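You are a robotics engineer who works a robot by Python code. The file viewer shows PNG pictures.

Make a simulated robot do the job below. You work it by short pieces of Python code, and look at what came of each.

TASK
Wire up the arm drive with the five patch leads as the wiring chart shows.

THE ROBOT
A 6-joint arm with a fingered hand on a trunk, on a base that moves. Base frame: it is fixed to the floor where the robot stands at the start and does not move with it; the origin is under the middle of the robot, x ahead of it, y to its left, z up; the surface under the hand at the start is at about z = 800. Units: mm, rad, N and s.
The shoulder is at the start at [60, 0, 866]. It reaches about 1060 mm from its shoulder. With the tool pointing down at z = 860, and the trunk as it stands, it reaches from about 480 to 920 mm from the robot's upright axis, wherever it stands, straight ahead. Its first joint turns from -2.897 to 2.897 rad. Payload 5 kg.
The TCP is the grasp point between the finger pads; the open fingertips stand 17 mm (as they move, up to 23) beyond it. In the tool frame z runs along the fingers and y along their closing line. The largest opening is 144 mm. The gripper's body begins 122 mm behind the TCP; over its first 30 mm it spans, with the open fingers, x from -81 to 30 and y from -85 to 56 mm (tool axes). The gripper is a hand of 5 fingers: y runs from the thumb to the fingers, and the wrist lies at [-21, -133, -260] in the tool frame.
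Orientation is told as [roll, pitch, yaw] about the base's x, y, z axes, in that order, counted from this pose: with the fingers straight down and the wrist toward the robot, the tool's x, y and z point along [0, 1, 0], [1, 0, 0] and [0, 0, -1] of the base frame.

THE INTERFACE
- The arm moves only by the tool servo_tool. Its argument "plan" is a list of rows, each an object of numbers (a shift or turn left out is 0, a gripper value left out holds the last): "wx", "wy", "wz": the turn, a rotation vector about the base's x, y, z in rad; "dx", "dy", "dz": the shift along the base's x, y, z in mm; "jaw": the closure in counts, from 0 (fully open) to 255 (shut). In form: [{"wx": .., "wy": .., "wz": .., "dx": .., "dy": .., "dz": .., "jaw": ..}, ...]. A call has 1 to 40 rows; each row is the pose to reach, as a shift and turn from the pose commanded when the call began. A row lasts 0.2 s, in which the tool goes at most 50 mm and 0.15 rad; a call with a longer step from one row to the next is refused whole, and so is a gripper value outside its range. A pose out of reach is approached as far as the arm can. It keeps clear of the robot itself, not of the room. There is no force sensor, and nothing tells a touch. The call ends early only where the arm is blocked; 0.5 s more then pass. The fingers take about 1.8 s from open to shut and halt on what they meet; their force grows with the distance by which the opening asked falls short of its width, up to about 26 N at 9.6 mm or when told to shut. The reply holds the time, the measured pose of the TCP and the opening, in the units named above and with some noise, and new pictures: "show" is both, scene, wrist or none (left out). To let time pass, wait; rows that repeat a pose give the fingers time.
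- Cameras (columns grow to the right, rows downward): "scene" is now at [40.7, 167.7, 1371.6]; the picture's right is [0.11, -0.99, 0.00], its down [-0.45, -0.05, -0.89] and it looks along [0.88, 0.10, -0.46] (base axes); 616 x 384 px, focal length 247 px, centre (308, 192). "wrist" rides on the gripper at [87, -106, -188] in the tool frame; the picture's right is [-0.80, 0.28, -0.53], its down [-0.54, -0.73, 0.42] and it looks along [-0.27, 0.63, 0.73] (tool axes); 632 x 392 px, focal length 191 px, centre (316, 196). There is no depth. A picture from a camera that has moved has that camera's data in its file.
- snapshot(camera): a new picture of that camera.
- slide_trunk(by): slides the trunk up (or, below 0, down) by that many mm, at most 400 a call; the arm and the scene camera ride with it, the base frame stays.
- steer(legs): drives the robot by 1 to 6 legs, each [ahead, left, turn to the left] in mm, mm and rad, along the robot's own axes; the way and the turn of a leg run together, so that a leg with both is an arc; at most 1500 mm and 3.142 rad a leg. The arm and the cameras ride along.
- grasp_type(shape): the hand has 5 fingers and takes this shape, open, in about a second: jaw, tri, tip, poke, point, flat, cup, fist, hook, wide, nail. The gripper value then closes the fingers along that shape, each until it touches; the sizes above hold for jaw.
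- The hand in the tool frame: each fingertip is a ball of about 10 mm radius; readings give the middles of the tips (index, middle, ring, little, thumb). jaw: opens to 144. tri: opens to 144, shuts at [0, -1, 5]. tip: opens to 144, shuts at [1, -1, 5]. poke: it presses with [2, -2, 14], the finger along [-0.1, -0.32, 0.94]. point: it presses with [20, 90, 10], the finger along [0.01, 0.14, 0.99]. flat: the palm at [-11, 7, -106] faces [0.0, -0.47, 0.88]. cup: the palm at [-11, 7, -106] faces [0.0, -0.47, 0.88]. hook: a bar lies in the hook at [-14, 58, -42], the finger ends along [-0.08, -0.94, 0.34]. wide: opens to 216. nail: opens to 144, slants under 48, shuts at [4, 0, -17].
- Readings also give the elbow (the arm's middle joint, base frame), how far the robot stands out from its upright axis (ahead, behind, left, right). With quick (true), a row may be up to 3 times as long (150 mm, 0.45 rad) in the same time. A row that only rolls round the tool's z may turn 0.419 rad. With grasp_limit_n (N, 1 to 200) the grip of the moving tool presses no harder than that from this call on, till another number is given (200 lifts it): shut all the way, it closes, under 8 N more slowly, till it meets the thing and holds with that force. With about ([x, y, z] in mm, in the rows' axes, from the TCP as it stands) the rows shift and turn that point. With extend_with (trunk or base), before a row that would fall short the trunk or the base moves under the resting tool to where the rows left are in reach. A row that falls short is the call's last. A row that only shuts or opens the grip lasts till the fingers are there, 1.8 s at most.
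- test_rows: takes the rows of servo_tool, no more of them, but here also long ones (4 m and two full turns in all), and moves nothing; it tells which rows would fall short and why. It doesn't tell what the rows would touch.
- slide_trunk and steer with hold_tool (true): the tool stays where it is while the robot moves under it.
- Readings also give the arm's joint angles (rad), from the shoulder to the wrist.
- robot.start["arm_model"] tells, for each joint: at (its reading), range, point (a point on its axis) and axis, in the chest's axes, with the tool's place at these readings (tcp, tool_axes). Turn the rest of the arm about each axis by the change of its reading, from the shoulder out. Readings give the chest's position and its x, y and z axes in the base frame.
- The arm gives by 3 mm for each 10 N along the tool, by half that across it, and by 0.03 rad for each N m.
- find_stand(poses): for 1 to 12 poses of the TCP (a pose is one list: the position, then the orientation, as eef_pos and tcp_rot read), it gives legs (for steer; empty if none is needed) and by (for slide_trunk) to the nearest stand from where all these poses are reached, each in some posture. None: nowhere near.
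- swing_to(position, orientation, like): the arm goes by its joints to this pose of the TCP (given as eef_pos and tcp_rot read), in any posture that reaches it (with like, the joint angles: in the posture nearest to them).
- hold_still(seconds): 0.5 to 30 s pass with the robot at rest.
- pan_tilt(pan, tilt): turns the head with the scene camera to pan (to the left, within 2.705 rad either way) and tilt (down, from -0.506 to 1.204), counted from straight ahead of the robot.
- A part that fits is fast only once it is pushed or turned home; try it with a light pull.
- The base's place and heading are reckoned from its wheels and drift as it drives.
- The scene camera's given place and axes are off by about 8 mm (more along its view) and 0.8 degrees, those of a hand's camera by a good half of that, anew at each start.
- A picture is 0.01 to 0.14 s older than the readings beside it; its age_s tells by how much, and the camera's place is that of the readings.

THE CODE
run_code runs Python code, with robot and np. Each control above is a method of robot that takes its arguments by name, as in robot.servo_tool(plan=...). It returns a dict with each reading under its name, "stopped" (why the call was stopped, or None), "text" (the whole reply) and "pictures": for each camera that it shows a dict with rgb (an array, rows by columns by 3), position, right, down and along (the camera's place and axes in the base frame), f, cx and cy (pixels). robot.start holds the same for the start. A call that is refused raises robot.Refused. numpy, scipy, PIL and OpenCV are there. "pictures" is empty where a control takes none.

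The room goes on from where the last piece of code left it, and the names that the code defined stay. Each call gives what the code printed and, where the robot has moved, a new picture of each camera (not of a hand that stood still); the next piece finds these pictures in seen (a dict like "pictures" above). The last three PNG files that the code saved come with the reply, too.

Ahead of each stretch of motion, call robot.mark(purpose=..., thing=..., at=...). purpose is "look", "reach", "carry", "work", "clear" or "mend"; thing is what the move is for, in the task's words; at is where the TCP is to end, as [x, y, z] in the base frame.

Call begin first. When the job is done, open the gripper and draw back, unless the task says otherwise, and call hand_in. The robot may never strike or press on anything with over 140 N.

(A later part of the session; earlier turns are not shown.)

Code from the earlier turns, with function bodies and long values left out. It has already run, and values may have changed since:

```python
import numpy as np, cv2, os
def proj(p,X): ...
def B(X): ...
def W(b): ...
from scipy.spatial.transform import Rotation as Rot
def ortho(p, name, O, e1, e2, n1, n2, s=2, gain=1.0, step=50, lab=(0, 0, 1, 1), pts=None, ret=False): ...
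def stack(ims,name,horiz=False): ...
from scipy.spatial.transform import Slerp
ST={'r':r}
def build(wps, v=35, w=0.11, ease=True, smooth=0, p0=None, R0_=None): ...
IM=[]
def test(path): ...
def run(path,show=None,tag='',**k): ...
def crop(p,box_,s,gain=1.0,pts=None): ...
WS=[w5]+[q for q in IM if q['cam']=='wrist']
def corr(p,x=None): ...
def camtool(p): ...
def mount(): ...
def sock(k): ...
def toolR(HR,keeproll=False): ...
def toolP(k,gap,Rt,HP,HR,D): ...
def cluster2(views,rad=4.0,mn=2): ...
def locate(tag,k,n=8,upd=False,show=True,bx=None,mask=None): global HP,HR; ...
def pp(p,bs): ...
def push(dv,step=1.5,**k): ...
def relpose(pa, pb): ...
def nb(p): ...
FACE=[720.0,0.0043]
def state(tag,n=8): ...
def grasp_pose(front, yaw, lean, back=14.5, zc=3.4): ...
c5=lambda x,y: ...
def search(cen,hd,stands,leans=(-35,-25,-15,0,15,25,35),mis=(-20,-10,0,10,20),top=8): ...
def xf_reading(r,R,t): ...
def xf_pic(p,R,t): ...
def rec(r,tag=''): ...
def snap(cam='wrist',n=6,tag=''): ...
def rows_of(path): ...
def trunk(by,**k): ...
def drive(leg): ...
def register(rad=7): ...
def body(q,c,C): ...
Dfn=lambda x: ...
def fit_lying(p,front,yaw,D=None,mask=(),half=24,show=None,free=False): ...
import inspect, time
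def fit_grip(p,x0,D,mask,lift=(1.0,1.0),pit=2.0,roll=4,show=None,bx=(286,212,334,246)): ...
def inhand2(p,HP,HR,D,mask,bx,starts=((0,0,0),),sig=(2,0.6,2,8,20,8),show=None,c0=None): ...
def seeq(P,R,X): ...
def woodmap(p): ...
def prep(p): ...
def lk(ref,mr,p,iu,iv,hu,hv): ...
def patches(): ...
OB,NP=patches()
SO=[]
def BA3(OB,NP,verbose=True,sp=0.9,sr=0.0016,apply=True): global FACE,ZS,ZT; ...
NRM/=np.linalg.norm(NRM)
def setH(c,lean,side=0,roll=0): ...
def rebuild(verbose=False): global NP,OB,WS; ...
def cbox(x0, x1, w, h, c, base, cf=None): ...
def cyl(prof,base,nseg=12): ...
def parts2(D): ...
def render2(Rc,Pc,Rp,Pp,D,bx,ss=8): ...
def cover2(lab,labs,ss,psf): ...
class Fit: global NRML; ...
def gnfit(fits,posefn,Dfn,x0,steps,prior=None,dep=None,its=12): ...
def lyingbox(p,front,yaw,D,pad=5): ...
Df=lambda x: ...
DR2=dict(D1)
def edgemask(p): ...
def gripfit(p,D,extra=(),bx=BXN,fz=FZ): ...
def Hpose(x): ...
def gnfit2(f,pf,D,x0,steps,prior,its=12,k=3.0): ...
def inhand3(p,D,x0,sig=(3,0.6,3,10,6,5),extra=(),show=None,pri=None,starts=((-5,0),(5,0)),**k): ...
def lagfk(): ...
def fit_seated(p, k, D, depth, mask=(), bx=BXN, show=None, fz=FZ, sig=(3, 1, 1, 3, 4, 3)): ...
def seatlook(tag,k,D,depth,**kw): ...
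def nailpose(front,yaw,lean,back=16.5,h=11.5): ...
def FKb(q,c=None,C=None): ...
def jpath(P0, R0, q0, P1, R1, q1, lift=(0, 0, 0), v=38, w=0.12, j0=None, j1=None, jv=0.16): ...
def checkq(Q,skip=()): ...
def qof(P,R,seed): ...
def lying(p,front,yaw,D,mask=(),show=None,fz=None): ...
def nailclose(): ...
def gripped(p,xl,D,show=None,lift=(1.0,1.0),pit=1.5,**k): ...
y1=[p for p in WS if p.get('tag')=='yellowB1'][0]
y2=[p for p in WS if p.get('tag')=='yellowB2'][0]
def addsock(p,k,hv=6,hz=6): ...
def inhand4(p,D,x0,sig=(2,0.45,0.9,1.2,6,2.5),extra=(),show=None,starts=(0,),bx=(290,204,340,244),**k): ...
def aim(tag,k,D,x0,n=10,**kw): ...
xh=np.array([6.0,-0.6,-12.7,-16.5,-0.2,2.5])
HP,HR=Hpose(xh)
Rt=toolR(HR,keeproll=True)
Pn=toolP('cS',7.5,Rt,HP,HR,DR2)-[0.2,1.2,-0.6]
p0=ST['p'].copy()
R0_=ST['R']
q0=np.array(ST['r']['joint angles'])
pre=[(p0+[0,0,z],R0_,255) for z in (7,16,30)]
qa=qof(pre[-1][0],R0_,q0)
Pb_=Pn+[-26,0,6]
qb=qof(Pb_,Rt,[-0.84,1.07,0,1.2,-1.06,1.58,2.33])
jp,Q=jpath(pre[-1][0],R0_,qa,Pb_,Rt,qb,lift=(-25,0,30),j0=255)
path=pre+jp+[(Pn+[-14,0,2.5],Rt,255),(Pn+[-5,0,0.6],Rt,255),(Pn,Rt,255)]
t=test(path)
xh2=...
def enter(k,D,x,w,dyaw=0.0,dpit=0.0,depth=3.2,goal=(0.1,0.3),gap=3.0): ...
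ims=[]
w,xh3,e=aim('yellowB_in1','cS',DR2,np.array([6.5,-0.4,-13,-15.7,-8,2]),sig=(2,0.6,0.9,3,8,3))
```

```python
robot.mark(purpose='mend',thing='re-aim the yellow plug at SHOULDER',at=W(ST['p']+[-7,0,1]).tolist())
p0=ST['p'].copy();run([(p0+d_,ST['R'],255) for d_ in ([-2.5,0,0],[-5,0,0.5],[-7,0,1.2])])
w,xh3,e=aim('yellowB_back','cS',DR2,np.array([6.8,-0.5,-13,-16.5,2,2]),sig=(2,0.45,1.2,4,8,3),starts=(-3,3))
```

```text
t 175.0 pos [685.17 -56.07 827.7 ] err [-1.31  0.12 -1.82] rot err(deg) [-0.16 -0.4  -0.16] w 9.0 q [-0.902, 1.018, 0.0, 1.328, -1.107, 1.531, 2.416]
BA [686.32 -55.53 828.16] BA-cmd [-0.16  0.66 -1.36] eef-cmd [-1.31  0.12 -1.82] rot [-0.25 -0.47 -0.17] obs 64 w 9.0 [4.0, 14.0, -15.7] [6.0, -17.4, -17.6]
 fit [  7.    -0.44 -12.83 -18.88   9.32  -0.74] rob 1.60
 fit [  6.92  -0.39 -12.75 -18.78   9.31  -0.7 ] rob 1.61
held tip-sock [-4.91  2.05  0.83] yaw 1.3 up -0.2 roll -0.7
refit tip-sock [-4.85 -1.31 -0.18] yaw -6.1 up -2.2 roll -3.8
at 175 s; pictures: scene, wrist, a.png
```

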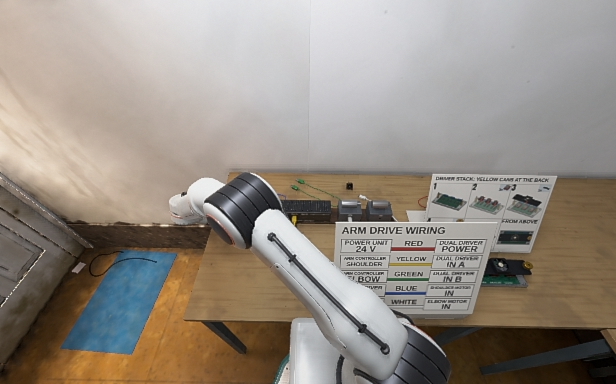

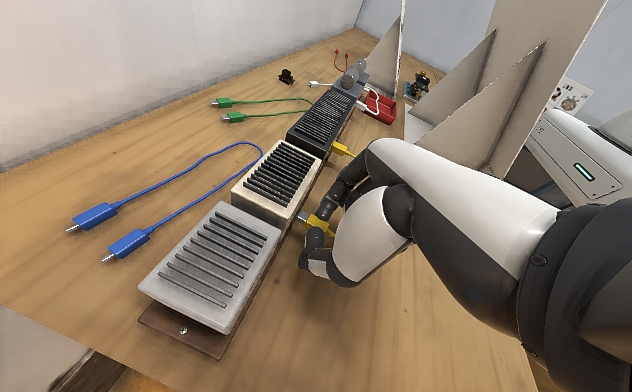

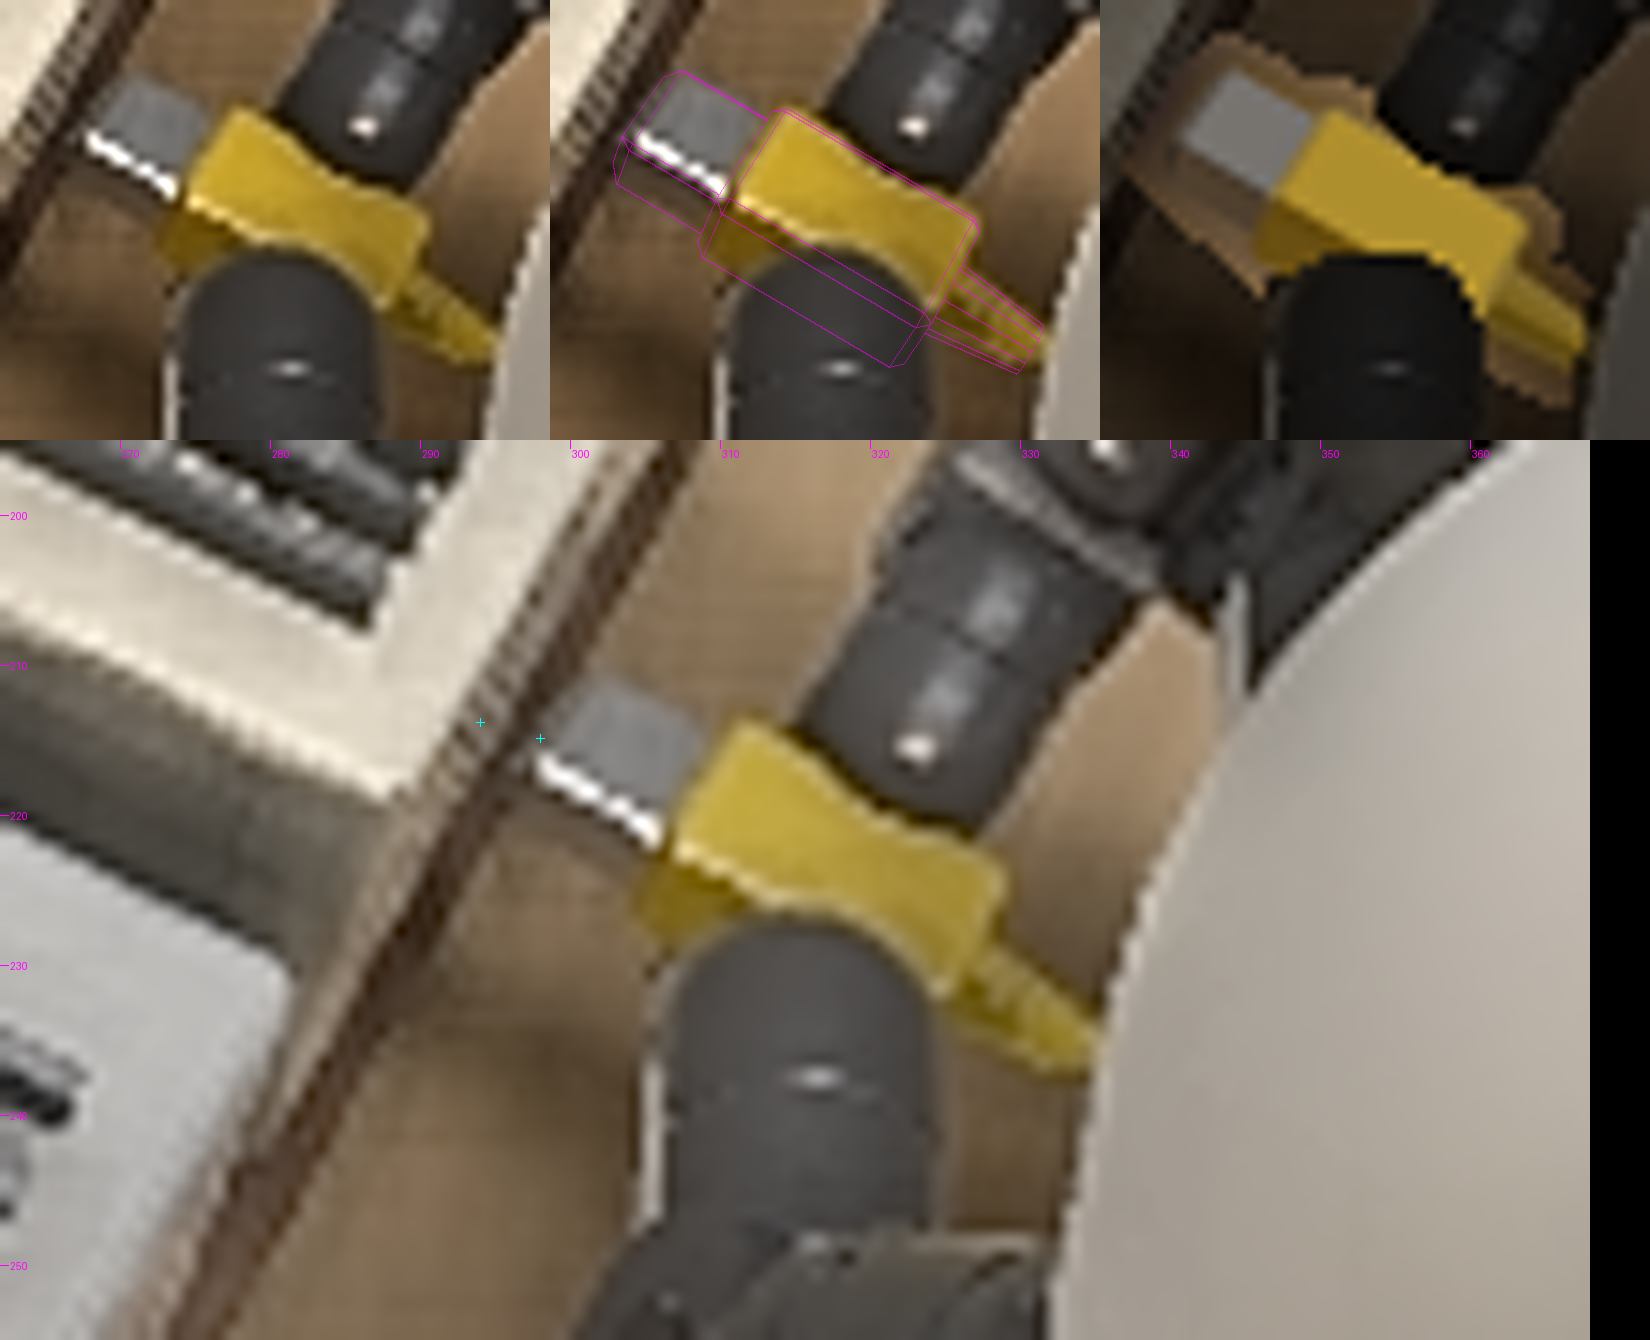

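```python
def lineup(k,D,x,w,dyaw=0.0,dpit=0.0,droll=0.0,goal=(0.3,0.6),gap=2.0):
    tp,tR=camtool(w);P_,R_=Hpose(x);tip=tp+tR@(P_+R_[:,0]*D['nl']);dR=Rot.from_euler('zyx',[dyaw,-dpit,droll],degrees=True).as_matrix();Rn=dR@ST['R']
    end=ST['p']+(sock(k)+[0,goal[0],goal[1]]-tip)+(tip-tp)-dR@(tip-tp)-NRM*gap;g0=(sock(k)-tip)[0]-gap
    return run(build([(end-NRM*min(1.5,g0*0.5),Rn,255,2.5),(end,Rn,255,1.5)],w=0.04,ease=False))
lineup('cS',DR2,xh3,w,dyaw=1.5,dpit=2.0,goal=(0.5,0.8))
w,xh4,e=aim('yellowB_near2','cS',DR2,xh3,sig=(2,0.45,0.9,1.5,6,2.5))
```

```text
t 176.0 pos [689.13 -54.23 828.6 ] err [-0.65  0.88 -0.92] rot err(deg) [-0.41 -0.09 -0.27] w 9.0 q [-0.909, 1.014, 0.0, 1.346, -1.133, 1.506, 2.449]
BA [689.64 -54.21 828.1 ] BA-cmd [-0.14  0.9  -1.42] eef-cmd [-0.65  0.88 -0.92] rot [-0.38 -0.12 -0.36] obs 64 w 9.0 [4.0, 14.0, -15.7] [6.0, -17.4, -17.6]
 fit [  6.67  -0.26 -12.67 -19.03   8.33  -1.42] rob 1.65
held tip-sock [-1.93  0.71  0.58] yaw -4.8 up -0.5 roll -3.9
refit tip-sock [-2.12  0.96  0.28] yaw -3.8 up -0.8 roll -4.6
at 176 s; pictures: scene, wrist, a.png
```

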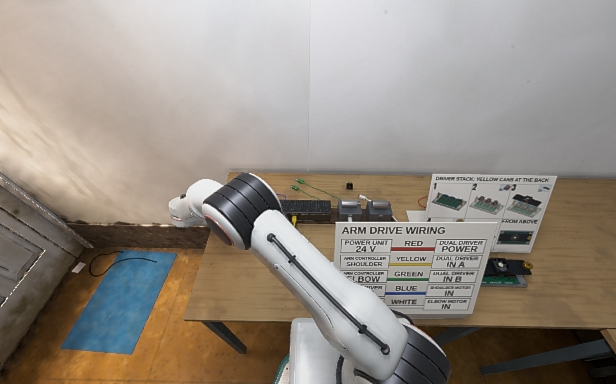

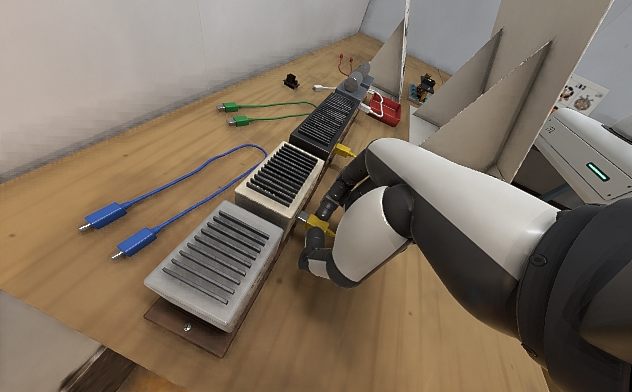

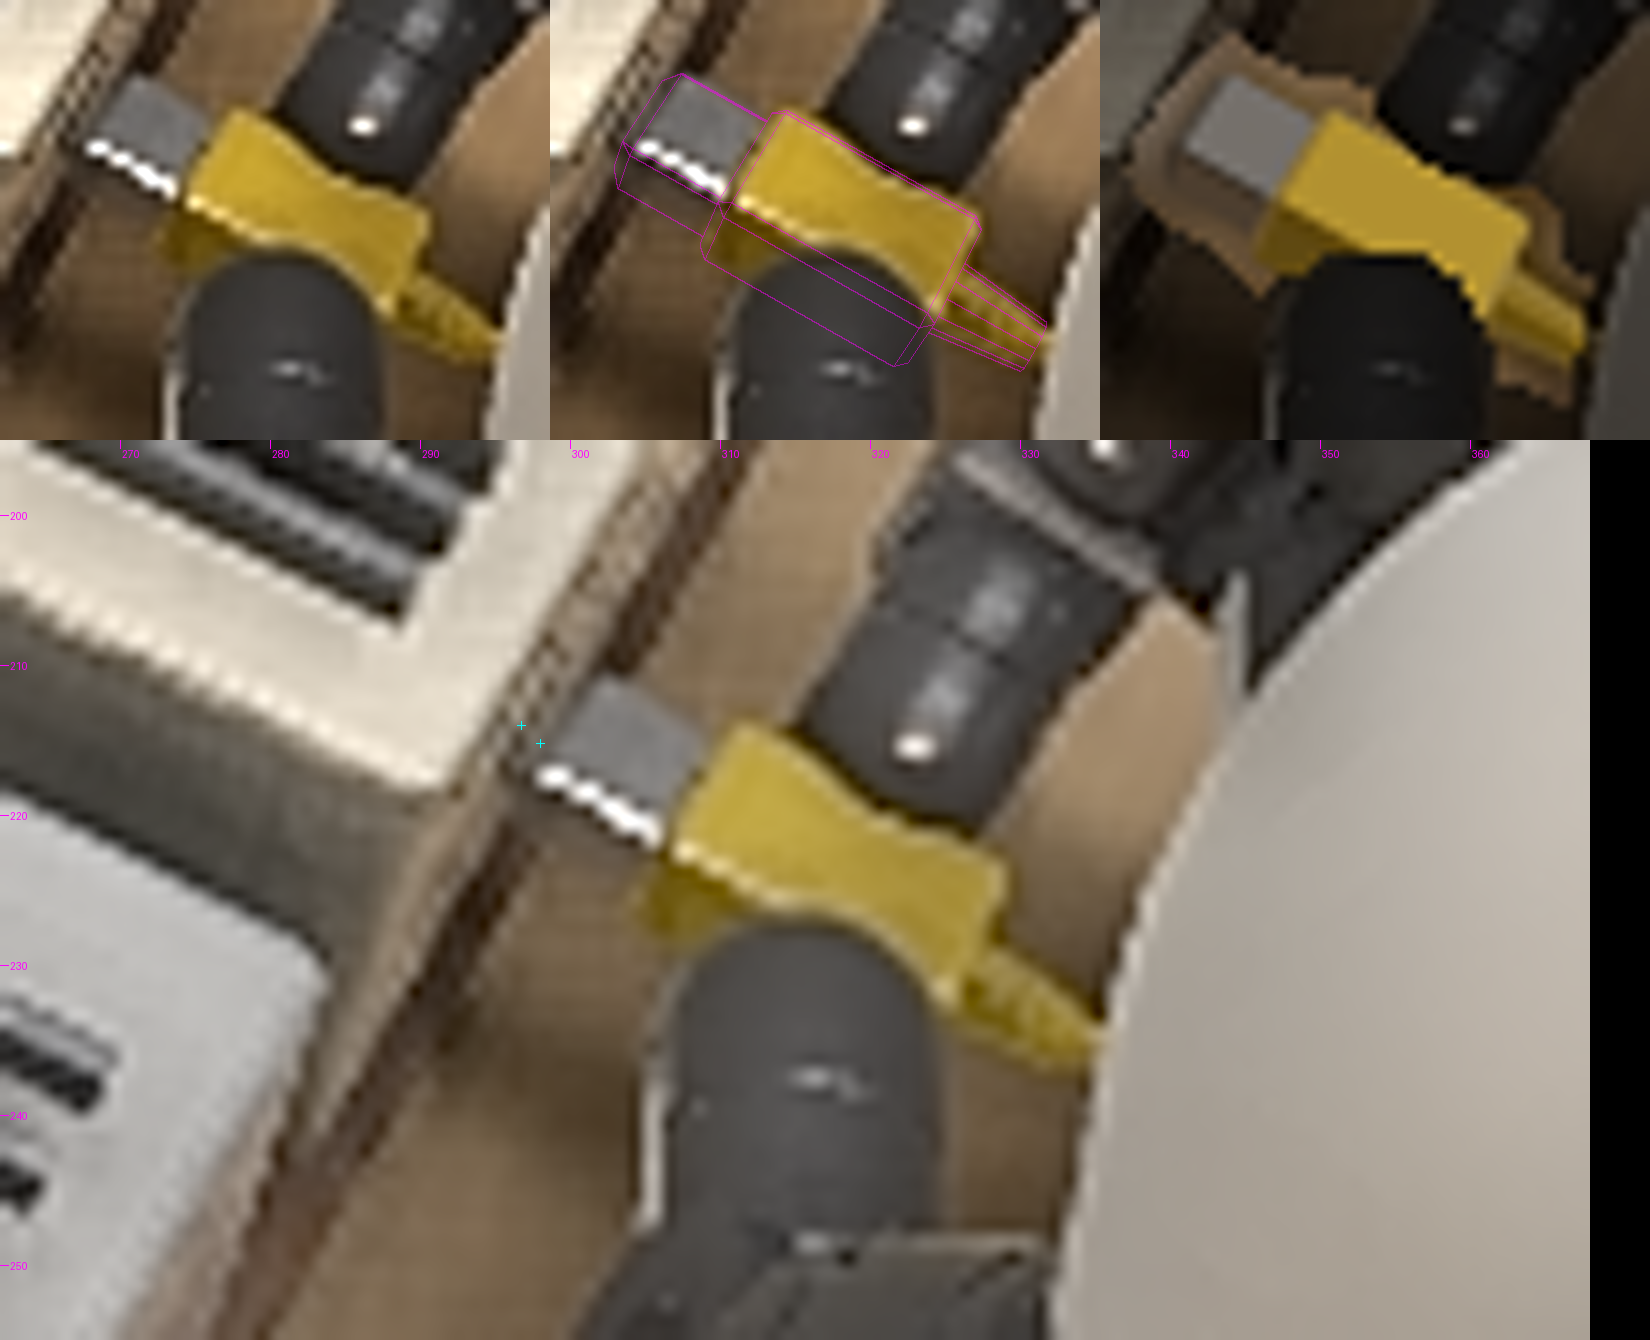

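```python
robot.mark(purpose='work',thing='push the yellow plug into ARM CONTROLLER SHOULDER',at=W(ST['p']+[15,-1,0.5]).tolist())
p0=ST['p'].copy();Rr=Rot.from_euler('x',1.5,degrees=True).as_matrix()@ST['R']
run([(p0+[x,-0.35,0.5],Rr,255) for x in (0.8,1.8,2.8,3.9,5.0)])
w,xh5,e=aim('yellowB_in2','cS',DR2,xh4,sig=(2,0.45,0.9,1.5,8,2.5))
```

```text
t 177.5 pos [691.74 -54.72 829.  ] err [-3.03  0.73 -1.02] rot err(deg) [-0.29 -0.13  0.02] w 9.0 q [-0.897, 1.0, 0.0, 1.365, -1.115, 1.463, 2.463]
BA [693.97 -55.09 827.77] BA-cmd [-0.81  0.36 -2.25] eef-cmd [-3.03  0.73 -1.02] rot [-0.34 -0.07 -0.14] obs 64 w 9.0 [4.0, 14.0, -15.7] [4.1, -17.3, -17.7]
 fit [  6.06  -0.23 -13.2  -19.46   6.51  -3.23] rob 1.84
held tip-sock [ 2.2  -0.19 -0.09] yaw -3.6 up -0.9 roll -3.0
refit tip-sock [1.49 0.52 0.02] yaw -1.8 up -1.4 roll -4.9
at 177 s; pictures: scene, wrist, a.png
```

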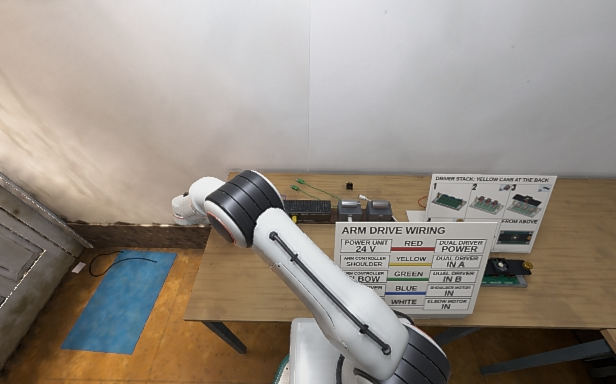

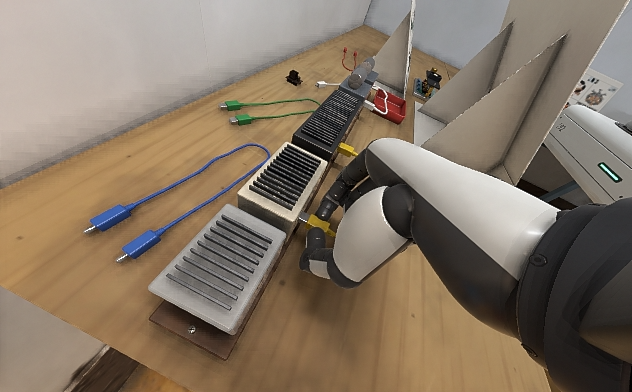

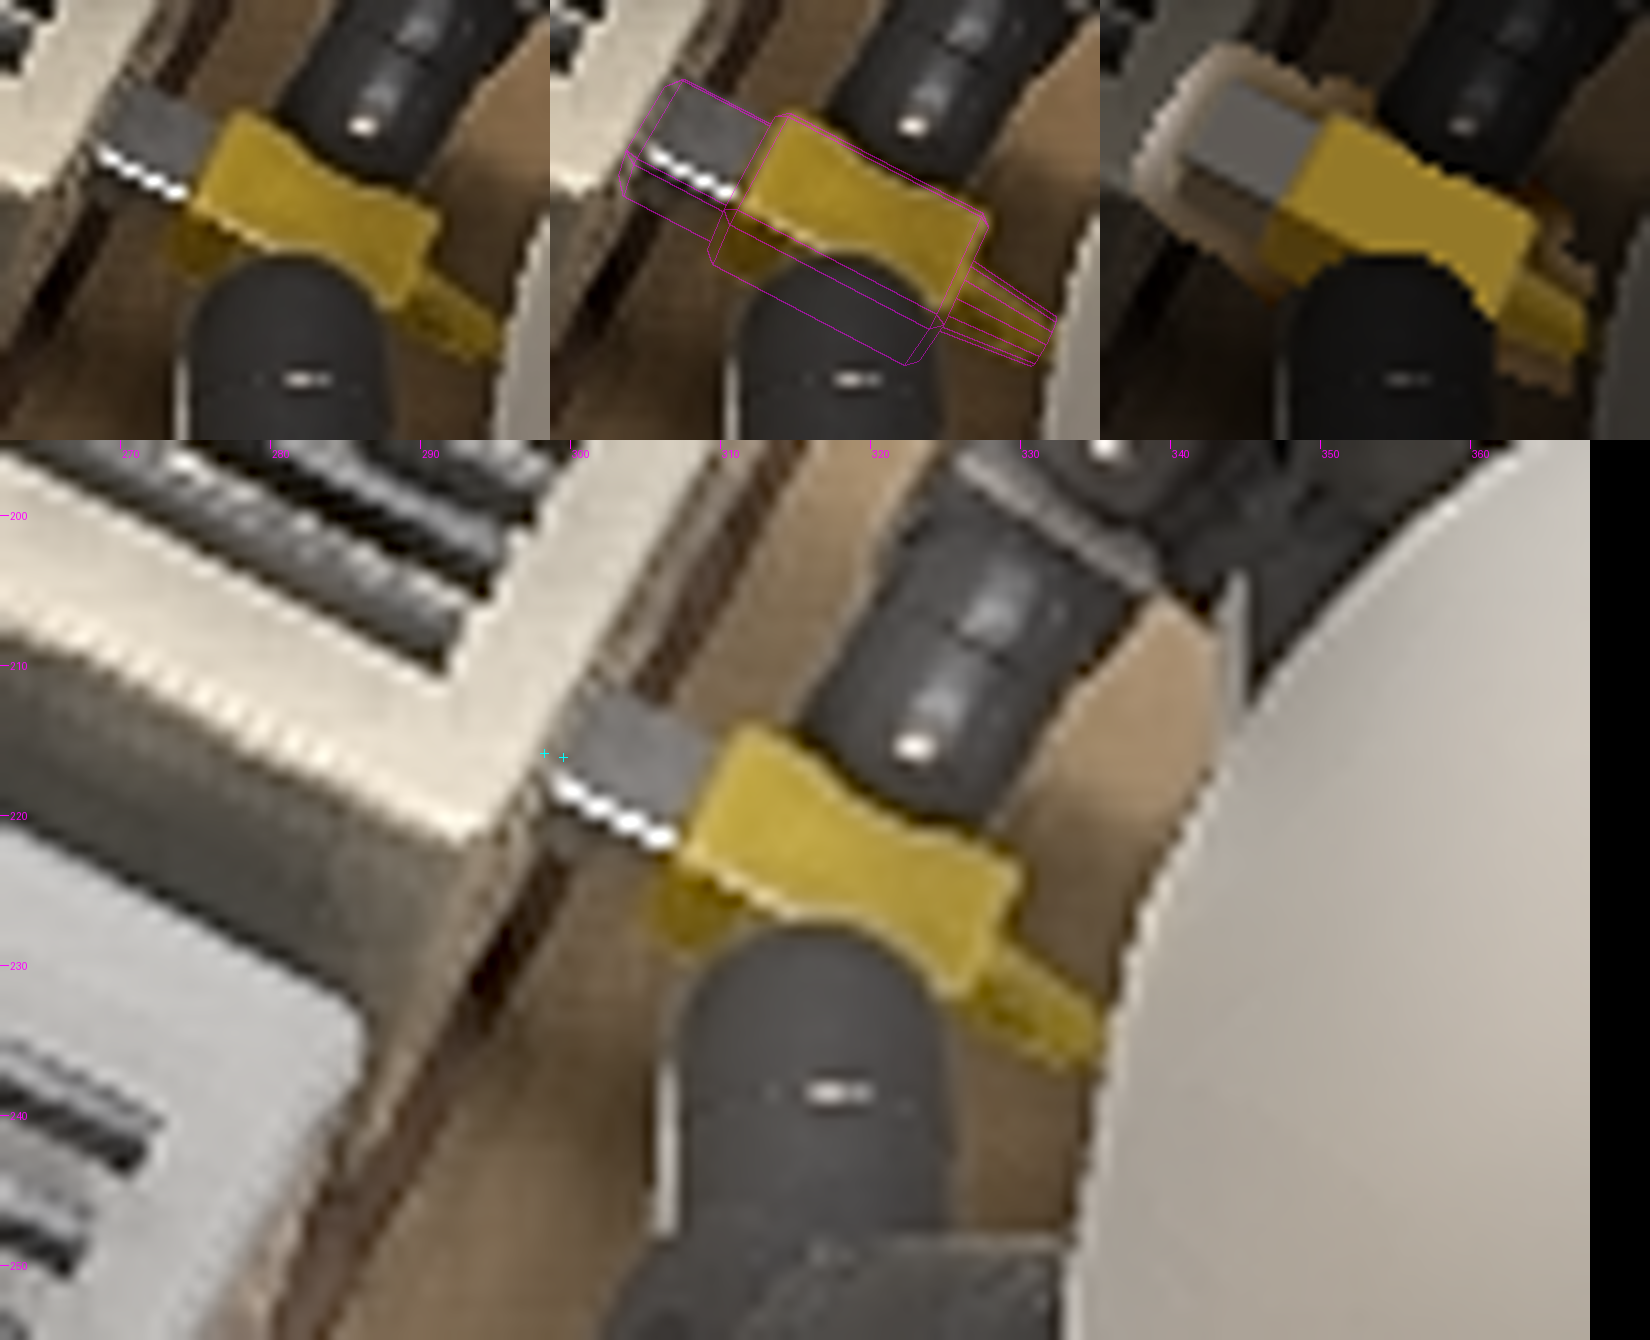

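```python
push([7,1.4,0.3],step=1.2)
w,x=seatlook('yellowB_in3','cS',DR2,5,bx=(290,204,338,242))
```

```text
t 179.0 pos [697.47 -56.91 828.9 ] err [-4.3  -2.85 -1.42] rot err(deg) [-0.41 -0.13 -0.55] w 8.9 q [-0.89, 1.011, 0.0, 1.344, -1.117, 1.475, 2.452]
BA [699.03 -56.65 828.29] BA-cmd [-2.75 -2.59 -2.03] rot [-0.42 -0.05 -0.65] [  7.7  15.3 -15.2] [  2.8 -15.3 -18.8] index [-16.71 -15.55   3.97] thumb [-24.73  14.57   5.07]
front-sock [-6.9  -1.01  0.11] down,yaw,roll [ 2.7   1.28 -1.69] depth 5.5 rob 1.58
at 179 s; pictures: scene, wrist, a.png
```

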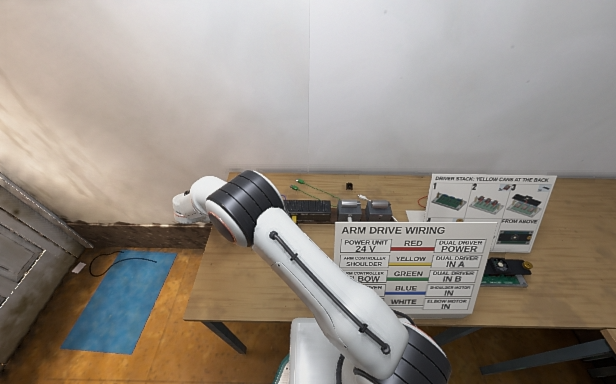

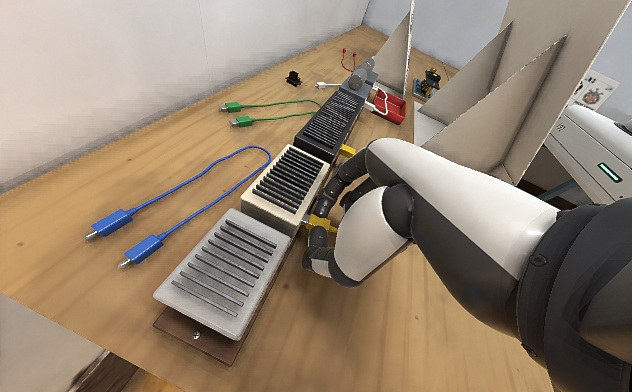

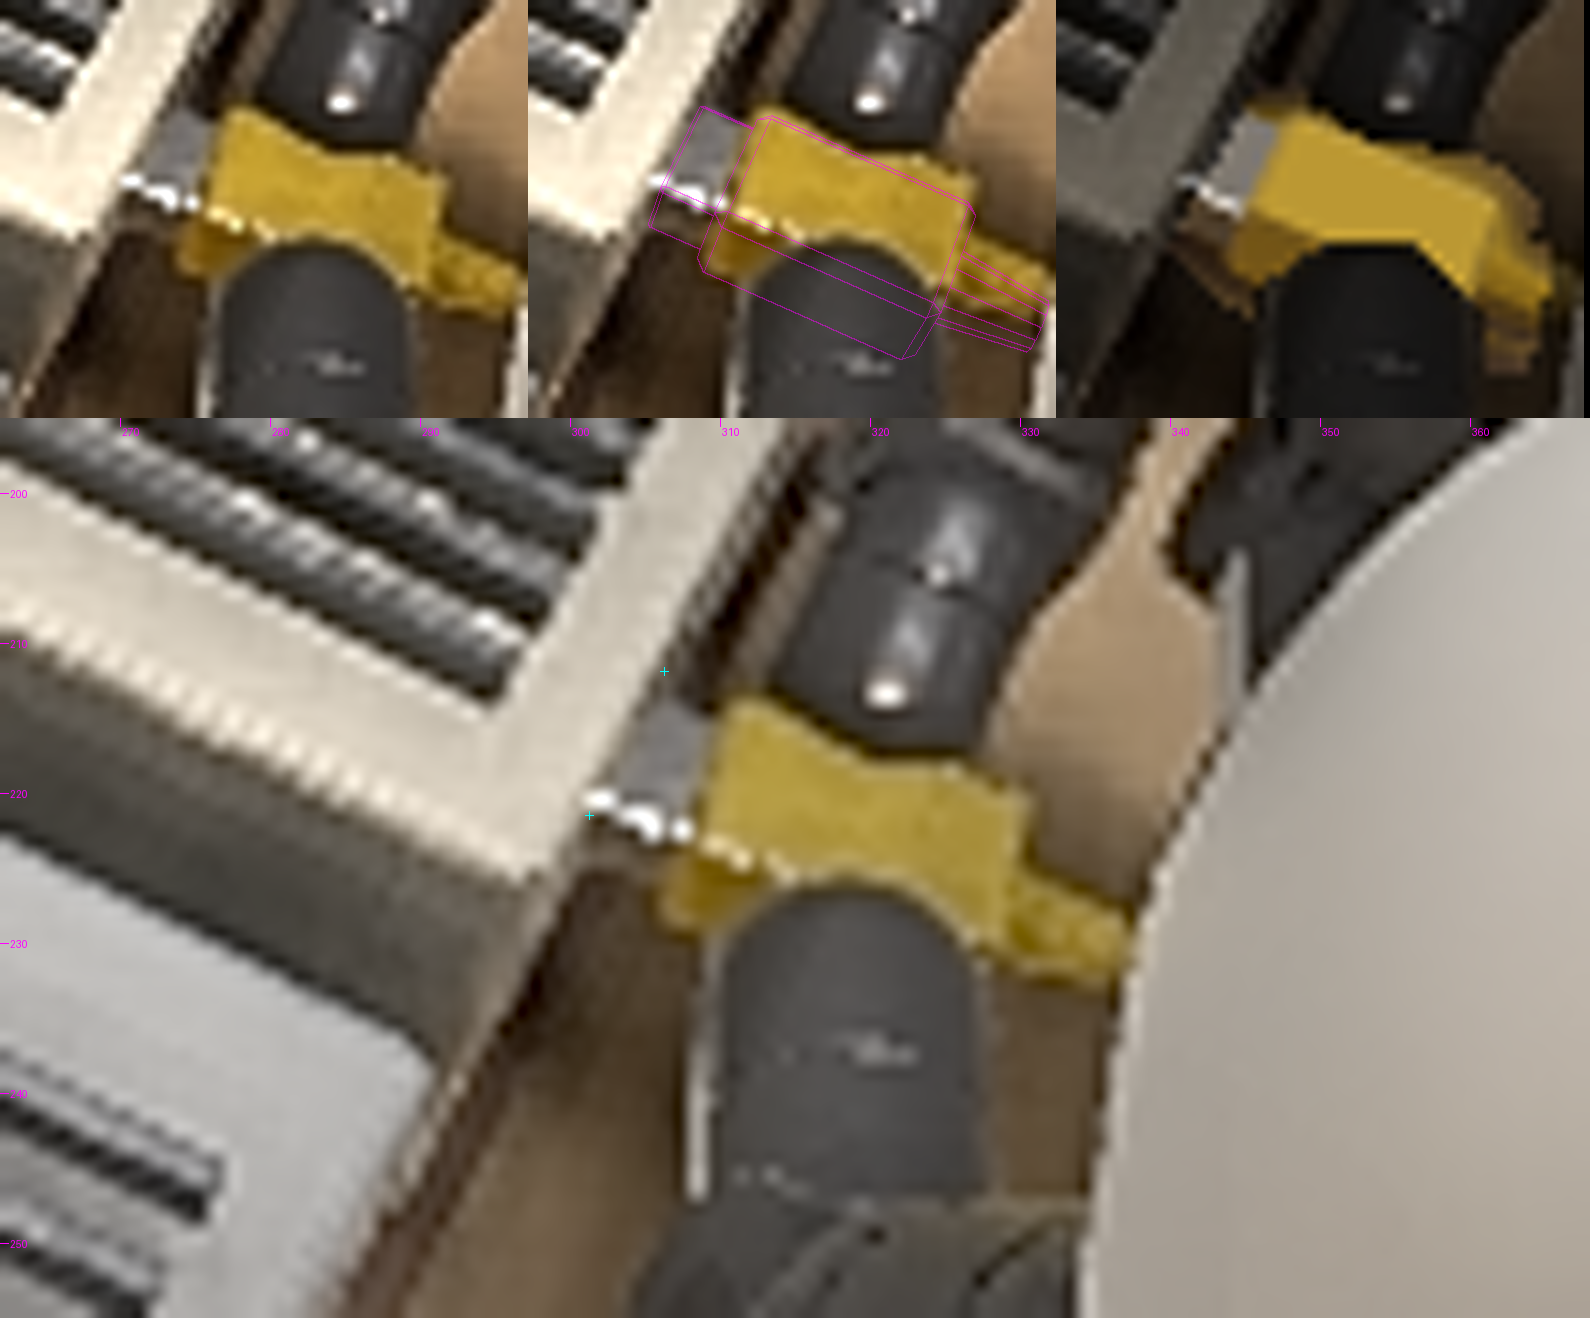

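```python
p0=ST['p'].copy();R0_=ST['R'];R1=Rot.from_euler('z',-5.0,degrees=True).as_matrix()@R0_
run([(p0+[-2.0,-0.6,0],R0_,255),(p0+[-3.6,-1.6,0],R0_,255),(p0+[-3.6,-1.8,0],R0_,216),(p0+[-4.8,-2.3,-2],Slerp([0,1],Rot.from_matrix([R0_,R1]))(0.5).as_matrix(),216),(p0+[-5.4,-2.7,-3.8],R1,216)])
w,x=seatlook('yellowB_regrip','cS',DR2,5.5,bx=(290,204,338,242))
```

```text
t 181.3 pos [696.34 -56.2  825.2 ] err [-0.04  0.55 -1.32] rot err(deg) [-0.13  0.01  0.03] w 22.5 q [-0.888, 1.04, 0.0, 1.288, -1.094, 1.538, 2.456]
BA [696.83 -55.14 825.02] BA-cmd [ 0.45  1.62 -1.51] rot [-0.21  0.01 -0.03] [  4.1  21.6 -16.3] [  3.3 -22.6 -18.4] index [-23.79 -20.67   0.74] thumb [-25.11  23.56   1.45]
front-sock [-6.58 -0.85  0.38] down,yaw,roll [ 1.28  5.57 -5.32] depth 5.8 rob 1.32
at 181 s; pictures: scene, wrist, a.png
```

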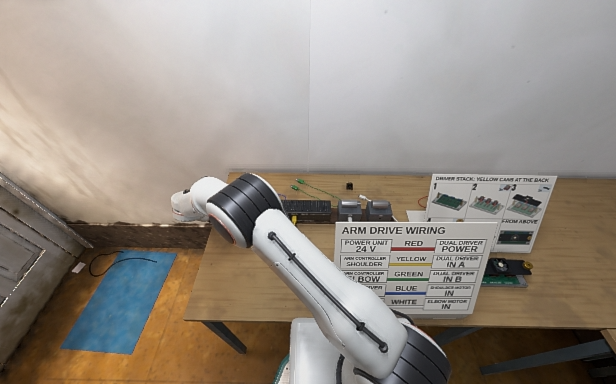

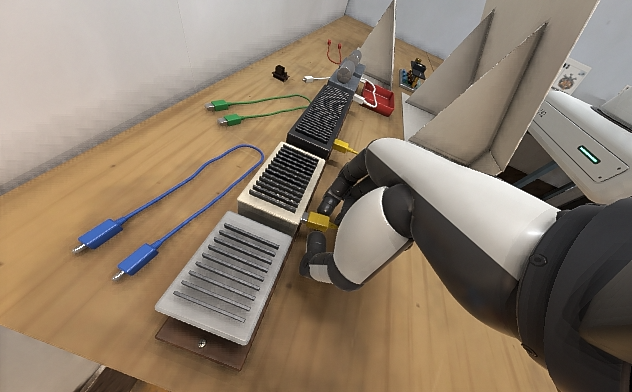

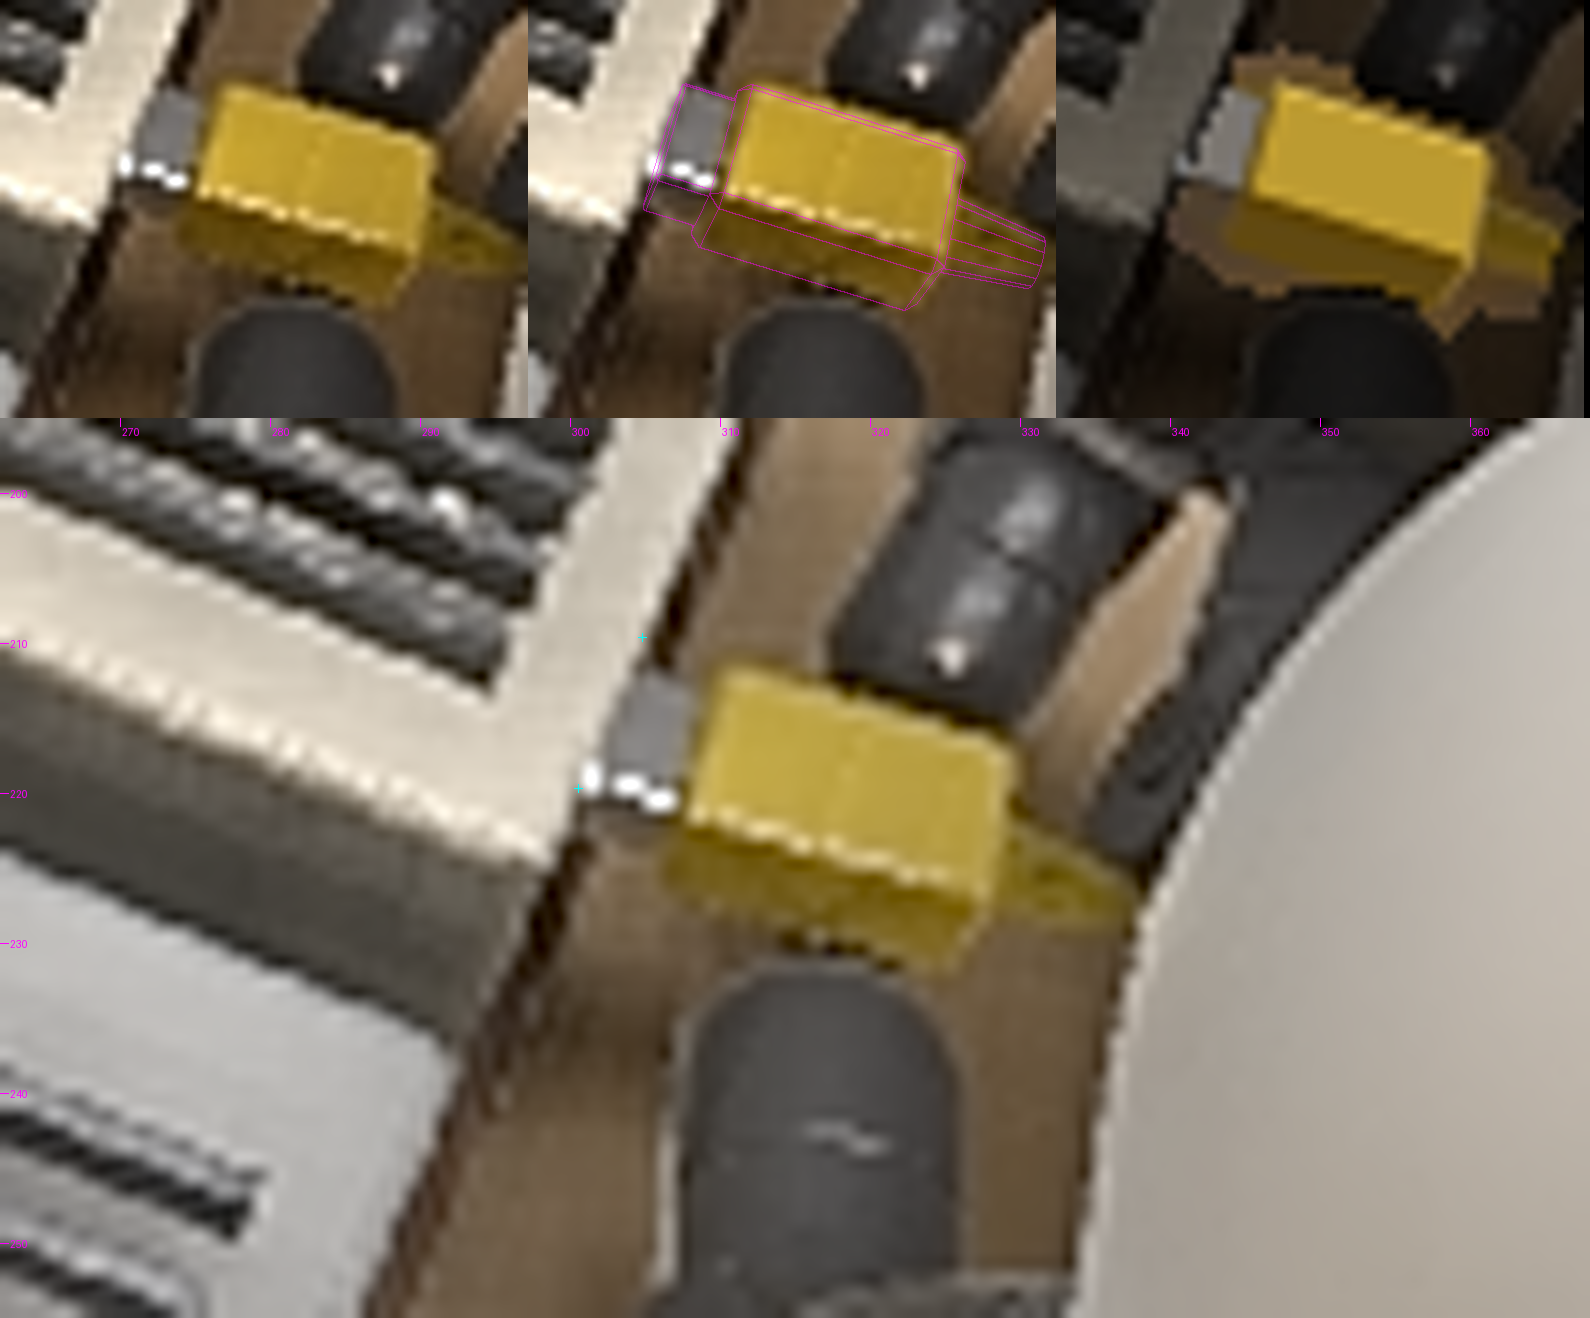

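```python
p0=ST['p'].copy()
run([(p0,ST['R'],255),(p0,ST['R'],255)]+[(p0+[x,x*0.08,0],ST['R'],255) for x in np.arange(1,9)*1.35])
w,x=seatlook('yellowB_in4','cS',DR2,9.5,bx=(290,204,338,242))
```

```text
t 184.1 pos [699.67 -58.39 824.1 ] err [-7.51 -2.5  -2.42] rot err(deg) [-0.19 -0.16 -0.19] w 11.4 q [-0.881, 1.051, 0.0, 1.274, -1.1, 1.543, 2.45]
BA [700.58 -56.65 824.27] BA-cmd [-6.59 -0.76 -2.25] rot [-0.27 -0.11 -0.25] [  4.5  15.  -16.5] [  1.  -15.7 -18.8] index [-19.82 -15.56   0.19] thumb [-23.68  15.18   0.55]
front-sock [-4.33 -0.04  0.01] down,yaw,roll [-0.28  2.48 -0.68] depth 8.0 rob 1.61
at 184 s; pictures: scene, wrist, a.png
```

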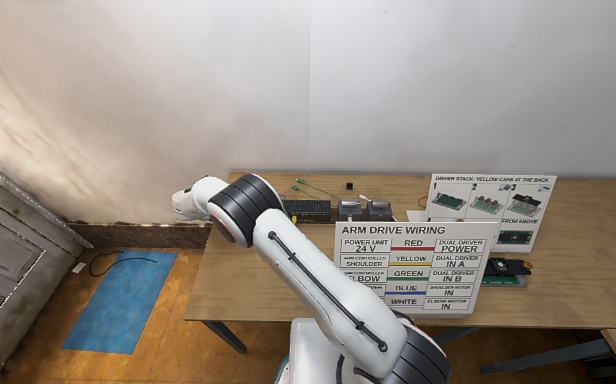

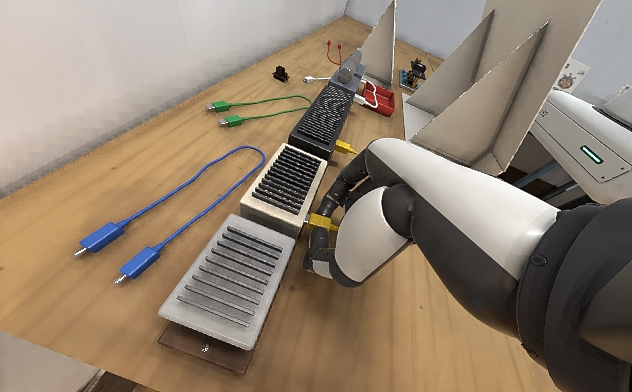

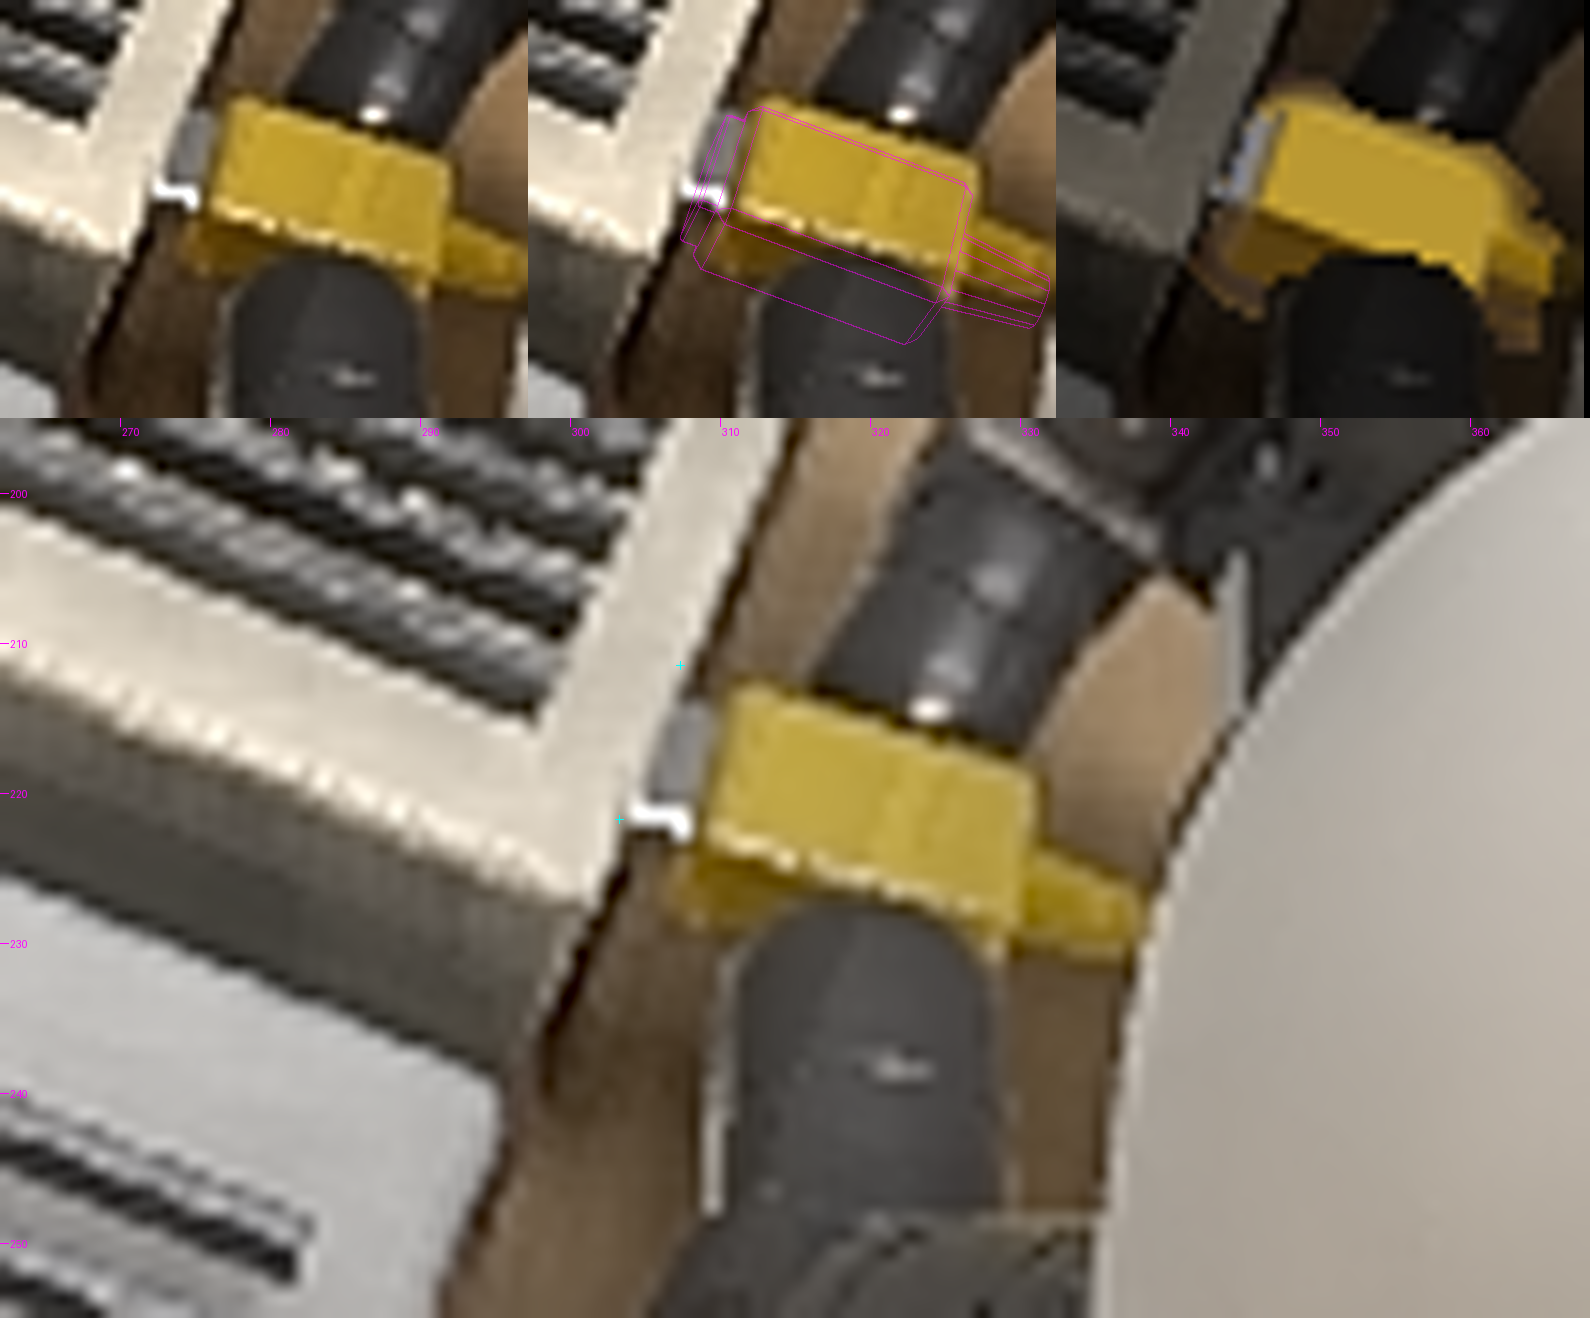

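```python
p0=ST['p'].copy()
run([(p0+d_,ST['R'],255) for d_ in ([0.3,0.8,0],[0.6,1.6,0],[1.0,2.4,0],[1.8,2.4,0],[2.7,2.0,0],[3.6,1.6,0],[4.4,1.2,0])])
w,x=seatlook('yellowB_in5','cS',DR2,11,bx=(290,204,338,242))
```

```text
t 185.6 pos [703.34 -56.13 823.8 ] err [-8.23 -1.44 -2.72] rot err(deg) [-0.25 -0.04 -0.25] w 11.4 q [-0.878, 1.063, 0.0, 1.251, -1.101, 1.552, 2.438]
BA [705.   -55.28 823.52] BA-cmd [-6.58 -0.59 -3.  ] rot [-0.29 -0.08 -0.39] [  4.5  15.  -16.5] [  1.3 -15.  -18.5] index [-15.44 -14.17  -0.56] thumb [-18.85  15.87  -0.38]
front-sock [-1.14 -0.52  0.11] down,yaw,roll [-2.88  4.12 -5.54] depth 11.2 rob 1.09
at 186 s; pictures: scene, wrist, a.png
```

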